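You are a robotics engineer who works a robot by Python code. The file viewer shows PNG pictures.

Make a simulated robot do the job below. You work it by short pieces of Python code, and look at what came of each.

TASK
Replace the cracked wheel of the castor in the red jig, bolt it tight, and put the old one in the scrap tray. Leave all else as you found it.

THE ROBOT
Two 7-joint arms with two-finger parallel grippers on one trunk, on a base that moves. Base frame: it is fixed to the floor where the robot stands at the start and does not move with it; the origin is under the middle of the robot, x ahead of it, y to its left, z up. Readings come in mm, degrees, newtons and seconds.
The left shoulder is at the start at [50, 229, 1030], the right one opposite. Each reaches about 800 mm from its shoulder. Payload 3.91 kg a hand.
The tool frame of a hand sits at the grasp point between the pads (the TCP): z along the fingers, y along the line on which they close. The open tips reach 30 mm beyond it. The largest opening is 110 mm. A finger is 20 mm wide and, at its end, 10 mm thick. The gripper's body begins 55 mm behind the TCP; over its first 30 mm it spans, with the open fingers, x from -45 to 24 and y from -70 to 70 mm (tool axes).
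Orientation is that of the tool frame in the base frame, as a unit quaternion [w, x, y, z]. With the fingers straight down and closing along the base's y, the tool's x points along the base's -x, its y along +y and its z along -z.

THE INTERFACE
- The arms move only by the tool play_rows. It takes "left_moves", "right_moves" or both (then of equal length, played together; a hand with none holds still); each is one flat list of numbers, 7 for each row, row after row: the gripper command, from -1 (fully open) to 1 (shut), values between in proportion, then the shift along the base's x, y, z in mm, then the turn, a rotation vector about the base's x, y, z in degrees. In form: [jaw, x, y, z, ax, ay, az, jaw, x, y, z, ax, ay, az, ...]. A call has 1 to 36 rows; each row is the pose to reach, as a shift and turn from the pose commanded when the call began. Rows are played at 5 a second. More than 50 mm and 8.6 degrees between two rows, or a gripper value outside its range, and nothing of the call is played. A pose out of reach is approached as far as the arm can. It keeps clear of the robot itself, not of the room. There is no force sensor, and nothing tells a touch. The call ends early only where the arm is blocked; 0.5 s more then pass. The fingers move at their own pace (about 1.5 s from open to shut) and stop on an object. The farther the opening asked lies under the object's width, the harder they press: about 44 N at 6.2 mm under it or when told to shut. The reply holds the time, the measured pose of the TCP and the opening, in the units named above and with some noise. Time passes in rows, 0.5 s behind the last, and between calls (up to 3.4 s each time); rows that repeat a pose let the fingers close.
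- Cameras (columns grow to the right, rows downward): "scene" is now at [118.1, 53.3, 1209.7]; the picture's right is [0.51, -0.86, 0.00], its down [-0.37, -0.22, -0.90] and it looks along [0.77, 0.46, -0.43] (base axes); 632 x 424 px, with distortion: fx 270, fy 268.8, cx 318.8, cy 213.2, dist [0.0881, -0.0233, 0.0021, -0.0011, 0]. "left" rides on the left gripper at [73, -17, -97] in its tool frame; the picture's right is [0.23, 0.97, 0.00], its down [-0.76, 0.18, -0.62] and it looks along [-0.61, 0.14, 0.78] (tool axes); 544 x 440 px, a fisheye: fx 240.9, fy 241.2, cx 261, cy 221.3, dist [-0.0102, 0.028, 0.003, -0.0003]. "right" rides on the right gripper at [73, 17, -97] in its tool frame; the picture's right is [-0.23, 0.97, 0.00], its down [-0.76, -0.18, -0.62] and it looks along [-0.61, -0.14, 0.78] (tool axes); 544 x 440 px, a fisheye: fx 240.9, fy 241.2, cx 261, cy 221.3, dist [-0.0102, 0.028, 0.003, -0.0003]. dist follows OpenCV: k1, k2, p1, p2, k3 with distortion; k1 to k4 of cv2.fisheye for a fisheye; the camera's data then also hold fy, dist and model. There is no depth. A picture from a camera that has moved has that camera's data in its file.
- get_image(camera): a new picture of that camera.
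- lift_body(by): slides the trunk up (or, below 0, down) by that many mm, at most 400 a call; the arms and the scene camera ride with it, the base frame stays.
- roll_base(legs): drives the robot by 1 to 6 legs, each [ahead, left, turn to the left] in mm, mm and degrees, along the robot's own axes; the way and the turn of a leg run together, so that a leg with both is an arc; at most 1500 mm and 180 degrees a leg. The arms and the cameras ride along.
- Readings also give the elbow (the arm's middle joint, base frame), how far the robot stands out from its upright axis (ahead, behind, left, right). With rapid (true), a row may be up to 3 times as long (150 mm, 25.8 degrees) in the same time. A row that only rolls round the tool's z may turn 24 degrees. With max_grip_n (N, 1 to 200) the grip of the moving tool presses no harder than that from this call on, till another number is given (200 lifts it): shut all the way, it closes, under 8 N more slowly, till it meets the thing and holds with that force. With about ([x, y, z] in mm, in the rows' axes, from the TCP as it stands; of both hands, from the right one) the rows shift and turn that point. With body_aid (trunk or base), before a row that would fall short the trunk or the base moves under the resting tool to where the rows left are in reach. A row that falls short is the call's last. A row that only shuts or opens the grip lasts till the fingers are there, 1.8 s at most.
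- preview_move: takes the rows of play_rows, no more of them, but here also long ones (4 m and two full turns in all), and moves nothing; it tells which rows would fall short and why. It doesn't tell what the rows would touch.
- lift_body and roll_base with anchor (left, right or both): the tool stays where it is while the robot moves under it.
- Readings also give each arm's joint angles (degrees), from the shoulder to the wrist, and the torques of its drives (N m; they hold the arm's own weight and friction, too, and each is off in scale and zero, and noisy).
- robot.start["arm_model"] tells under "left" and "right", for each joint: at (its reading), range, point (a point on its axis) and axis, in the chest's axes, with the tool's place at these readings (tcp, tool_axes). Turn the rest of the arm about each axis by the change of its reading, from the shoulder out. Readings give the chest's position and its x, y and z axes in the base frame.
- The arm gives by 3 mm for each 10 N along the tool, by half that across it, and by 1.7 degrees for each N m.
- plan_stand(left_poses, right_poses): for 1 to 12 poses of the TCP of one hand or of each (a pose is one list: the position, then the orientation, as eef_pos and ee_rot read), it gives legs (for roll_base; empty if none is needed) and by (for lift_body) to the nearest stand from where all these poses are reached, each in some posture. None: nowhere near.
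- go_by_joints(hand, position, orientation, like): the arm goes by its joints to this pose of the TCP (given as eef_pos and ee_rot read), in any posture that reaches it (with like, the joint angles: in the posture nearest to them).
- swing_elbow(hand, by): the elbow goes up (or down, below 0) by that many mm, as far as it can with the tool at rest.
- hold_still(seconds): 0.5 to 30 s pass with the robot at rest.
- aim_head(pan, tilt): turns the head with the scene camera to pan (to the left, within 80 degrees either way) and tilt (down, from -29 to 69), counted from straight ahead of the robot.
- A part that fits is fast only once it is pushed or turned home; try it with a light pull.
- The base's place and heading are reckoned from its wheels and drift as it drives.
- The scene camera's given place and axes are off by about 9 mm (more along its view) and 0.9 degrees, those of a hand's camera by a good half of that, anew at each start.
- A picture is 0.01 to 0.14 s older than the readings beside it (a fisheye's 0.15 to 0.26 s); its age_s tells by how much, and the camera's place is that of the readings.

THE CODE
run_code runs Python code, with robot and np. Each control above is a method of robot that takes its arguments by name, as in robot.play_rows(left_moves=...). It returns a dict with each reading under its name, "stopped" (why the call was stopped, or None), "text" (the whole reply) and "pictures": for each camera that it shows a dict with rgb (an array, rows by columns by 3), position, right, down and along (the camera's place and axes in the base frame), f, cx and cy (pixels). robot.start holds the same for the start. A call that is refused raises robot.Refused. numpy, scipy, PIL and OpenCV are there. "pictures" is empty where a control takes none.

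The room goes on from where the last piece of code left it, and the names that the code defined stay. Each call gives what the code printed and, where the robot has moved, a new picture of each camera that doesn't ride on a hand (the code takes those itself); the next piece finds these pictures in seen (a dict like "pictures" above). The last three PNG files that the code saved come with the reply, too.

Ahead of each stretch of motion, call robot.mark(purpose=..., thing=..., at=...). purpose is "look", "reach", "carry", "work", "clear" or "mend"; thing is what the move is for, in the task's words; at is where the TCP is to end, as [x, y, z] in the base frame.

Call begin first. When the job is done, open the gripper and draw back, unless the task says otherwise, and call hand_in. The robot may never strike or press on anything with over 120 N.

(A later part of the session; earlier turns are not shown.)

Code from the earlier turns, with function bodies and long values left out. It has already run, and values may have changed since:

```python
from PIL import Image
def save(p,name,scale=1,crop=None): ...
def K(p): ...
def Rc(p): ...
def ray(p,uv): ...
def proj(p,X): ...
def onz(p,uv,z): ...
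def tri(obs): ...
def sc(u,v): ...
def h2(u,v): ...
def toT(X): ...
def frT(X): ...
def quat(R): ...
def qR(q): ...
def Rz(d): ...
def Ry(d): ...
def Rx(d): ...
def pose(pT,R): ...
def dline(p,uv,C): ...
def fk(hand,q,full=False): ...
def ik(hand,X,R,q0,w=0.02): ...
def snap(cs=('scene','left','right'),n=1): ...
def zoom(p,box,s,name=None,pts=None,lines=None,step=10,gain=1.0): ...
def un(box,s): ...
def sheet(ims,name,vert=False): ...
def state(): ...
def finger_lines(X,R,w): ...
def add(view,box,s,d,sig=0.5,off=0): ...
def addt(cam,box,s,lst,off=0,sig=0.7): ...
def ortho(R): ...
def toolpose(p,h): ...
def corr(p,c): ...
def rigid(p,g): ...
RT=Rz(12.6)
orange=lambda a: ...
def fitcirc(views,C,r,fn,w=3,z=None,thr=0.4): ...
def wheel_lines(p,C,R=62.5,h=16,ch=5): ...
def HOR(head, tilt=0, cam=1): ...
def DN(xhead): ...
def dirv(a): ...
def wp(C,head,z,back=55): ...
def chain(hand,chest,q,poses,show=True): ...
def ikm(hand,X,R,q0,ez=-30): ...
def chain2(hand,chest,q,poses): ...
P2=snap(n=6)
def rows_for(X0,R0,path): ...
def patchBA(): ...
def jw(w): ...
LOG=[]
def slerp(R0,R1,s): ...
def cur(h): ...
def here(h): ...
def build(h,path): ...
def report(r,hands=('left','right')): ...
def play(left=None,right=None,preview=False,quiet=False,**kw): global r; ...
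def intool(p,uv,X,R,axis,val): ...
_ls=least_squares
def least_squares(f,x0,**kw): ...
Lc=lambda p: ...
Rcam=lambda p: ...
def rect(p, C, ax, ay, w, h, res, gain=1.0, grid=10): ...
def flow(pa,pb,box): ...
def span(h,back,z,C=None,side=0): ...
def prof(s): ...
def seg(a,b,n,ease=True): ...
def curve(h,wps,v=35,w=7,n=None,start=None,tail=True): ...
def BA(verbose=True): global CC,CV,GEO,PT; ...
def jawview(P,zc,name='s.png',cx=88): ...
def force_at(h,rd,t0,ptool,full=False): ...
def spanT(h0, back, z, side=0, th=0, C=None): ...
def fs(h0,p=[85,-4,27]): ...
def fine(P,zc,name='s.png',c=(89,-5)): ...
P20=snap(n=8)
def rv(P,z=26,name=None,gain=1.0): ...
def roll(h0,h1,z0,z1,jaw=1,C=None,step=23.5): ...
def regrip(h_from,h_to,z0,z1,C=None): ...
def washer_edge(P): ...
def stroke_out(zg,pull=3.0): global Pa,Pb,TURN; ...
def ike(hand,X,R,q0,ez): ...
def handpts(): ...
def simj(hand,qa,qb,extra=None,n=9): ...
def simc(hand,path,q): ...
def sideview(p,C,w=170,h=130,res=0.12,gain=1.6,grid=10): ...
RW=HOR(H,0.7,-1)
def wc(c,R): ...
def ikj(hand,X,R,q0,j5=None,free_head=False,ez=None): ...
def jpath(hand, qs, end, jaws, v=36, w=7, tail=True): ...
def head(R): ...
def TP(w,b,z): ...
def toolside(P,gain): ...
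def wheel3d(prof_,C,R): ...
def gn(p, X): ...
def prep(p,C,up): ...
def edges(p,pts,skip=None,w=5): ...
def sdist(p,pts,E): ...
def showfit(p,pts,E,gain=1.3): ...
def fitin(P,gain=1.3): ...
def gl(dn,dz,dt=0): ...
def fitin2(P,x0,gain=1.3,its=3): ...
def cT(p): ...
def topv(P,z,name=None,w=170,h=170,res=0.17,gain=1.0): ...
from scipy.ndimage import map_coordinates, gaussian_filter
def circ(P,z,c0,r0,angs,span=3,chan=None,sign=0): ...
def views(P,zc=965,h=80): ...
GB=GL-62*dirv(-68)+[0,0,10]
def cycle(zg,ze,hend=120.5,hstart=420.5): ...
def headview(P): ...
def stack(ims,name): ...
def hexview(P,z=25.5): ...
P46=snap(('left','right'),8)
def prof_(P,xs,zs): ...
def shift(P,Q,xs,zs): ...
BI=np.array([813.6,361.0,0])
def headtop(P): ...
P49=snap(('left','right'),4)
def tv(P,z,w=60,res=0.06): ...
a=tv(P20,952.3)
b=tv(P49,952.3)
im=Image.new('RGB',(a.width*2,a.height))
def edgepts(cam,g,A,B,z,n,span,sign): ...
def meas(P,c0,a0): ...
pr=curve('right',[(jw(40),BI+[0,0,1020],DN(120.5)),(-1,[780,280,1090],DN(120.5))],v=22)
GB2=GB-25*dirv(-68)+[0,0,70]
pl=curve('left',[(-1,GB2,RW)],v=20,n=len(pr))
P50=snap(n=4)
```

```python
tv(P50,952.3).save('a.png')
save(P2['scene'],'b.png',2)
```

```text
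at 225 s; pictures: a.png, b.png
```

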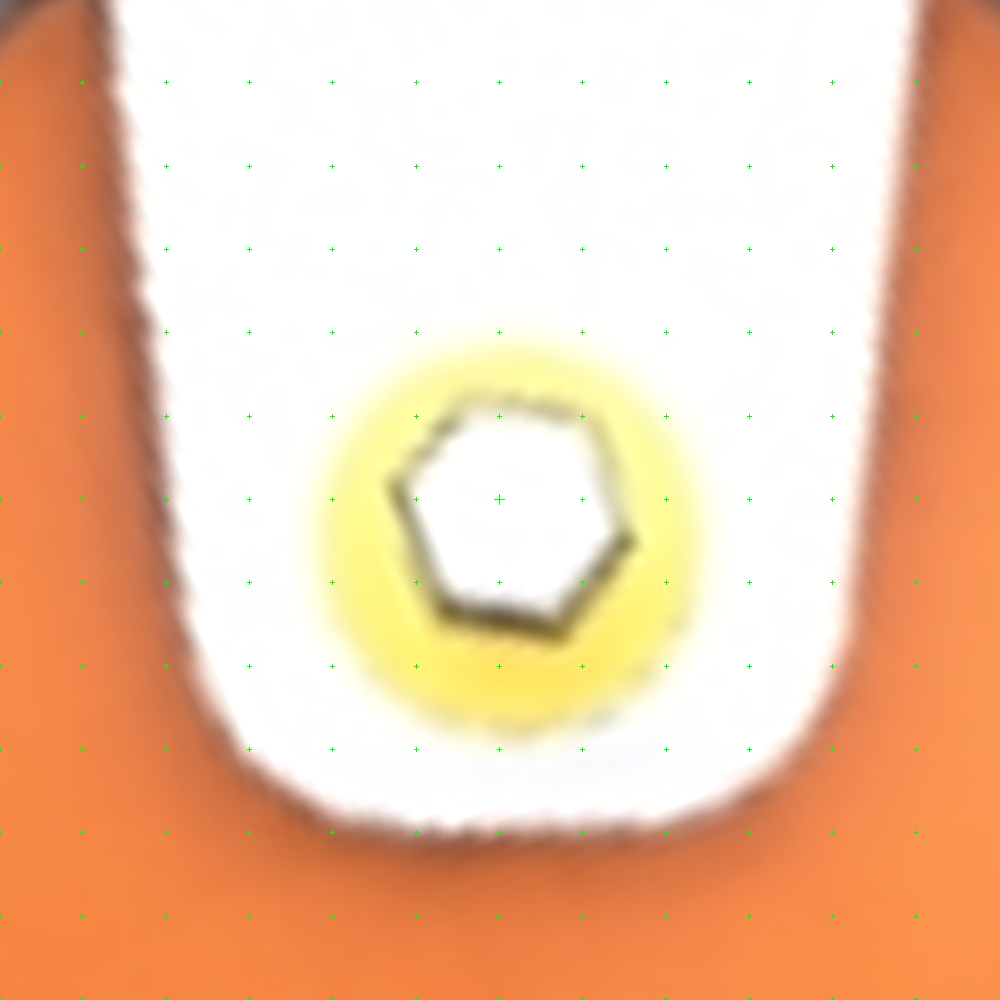

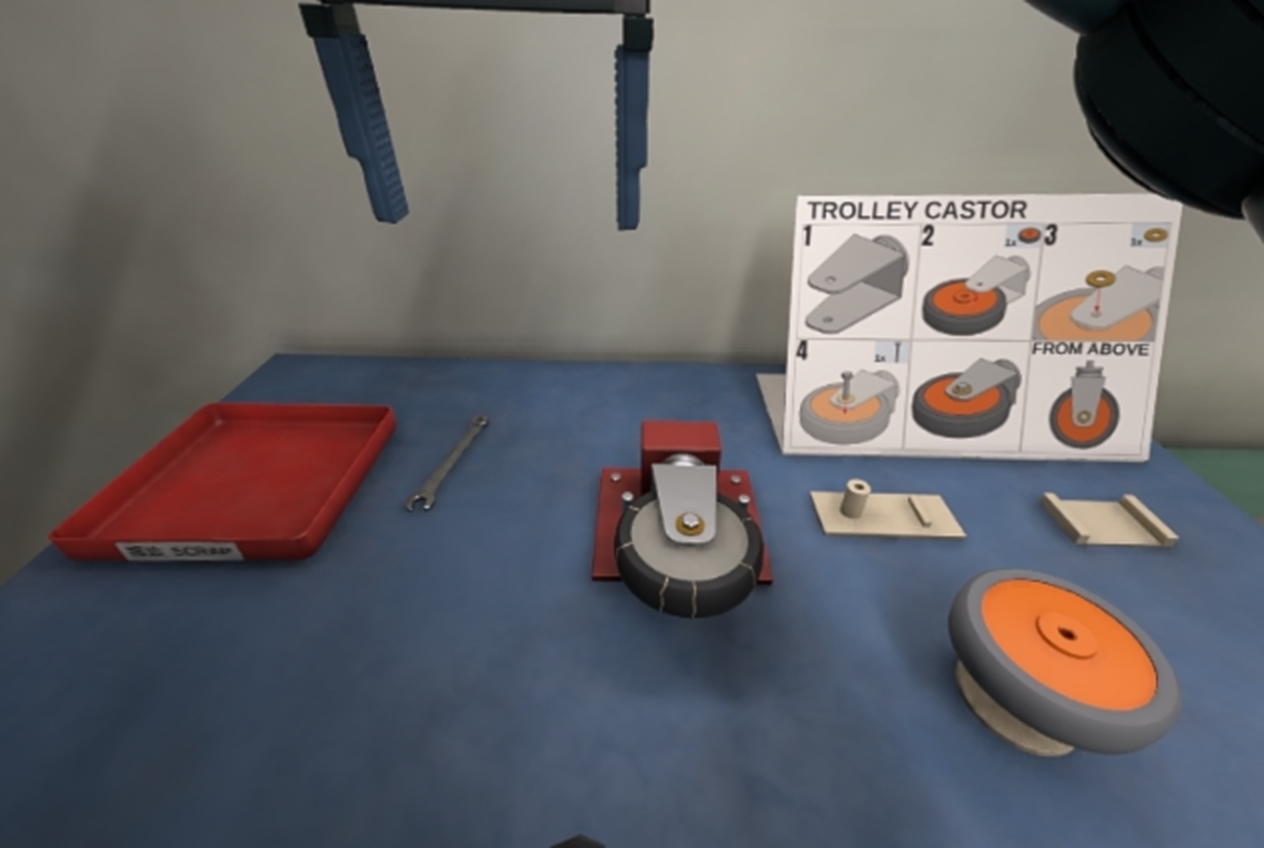

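Request:
hand_in()

```text
Handed in.
```

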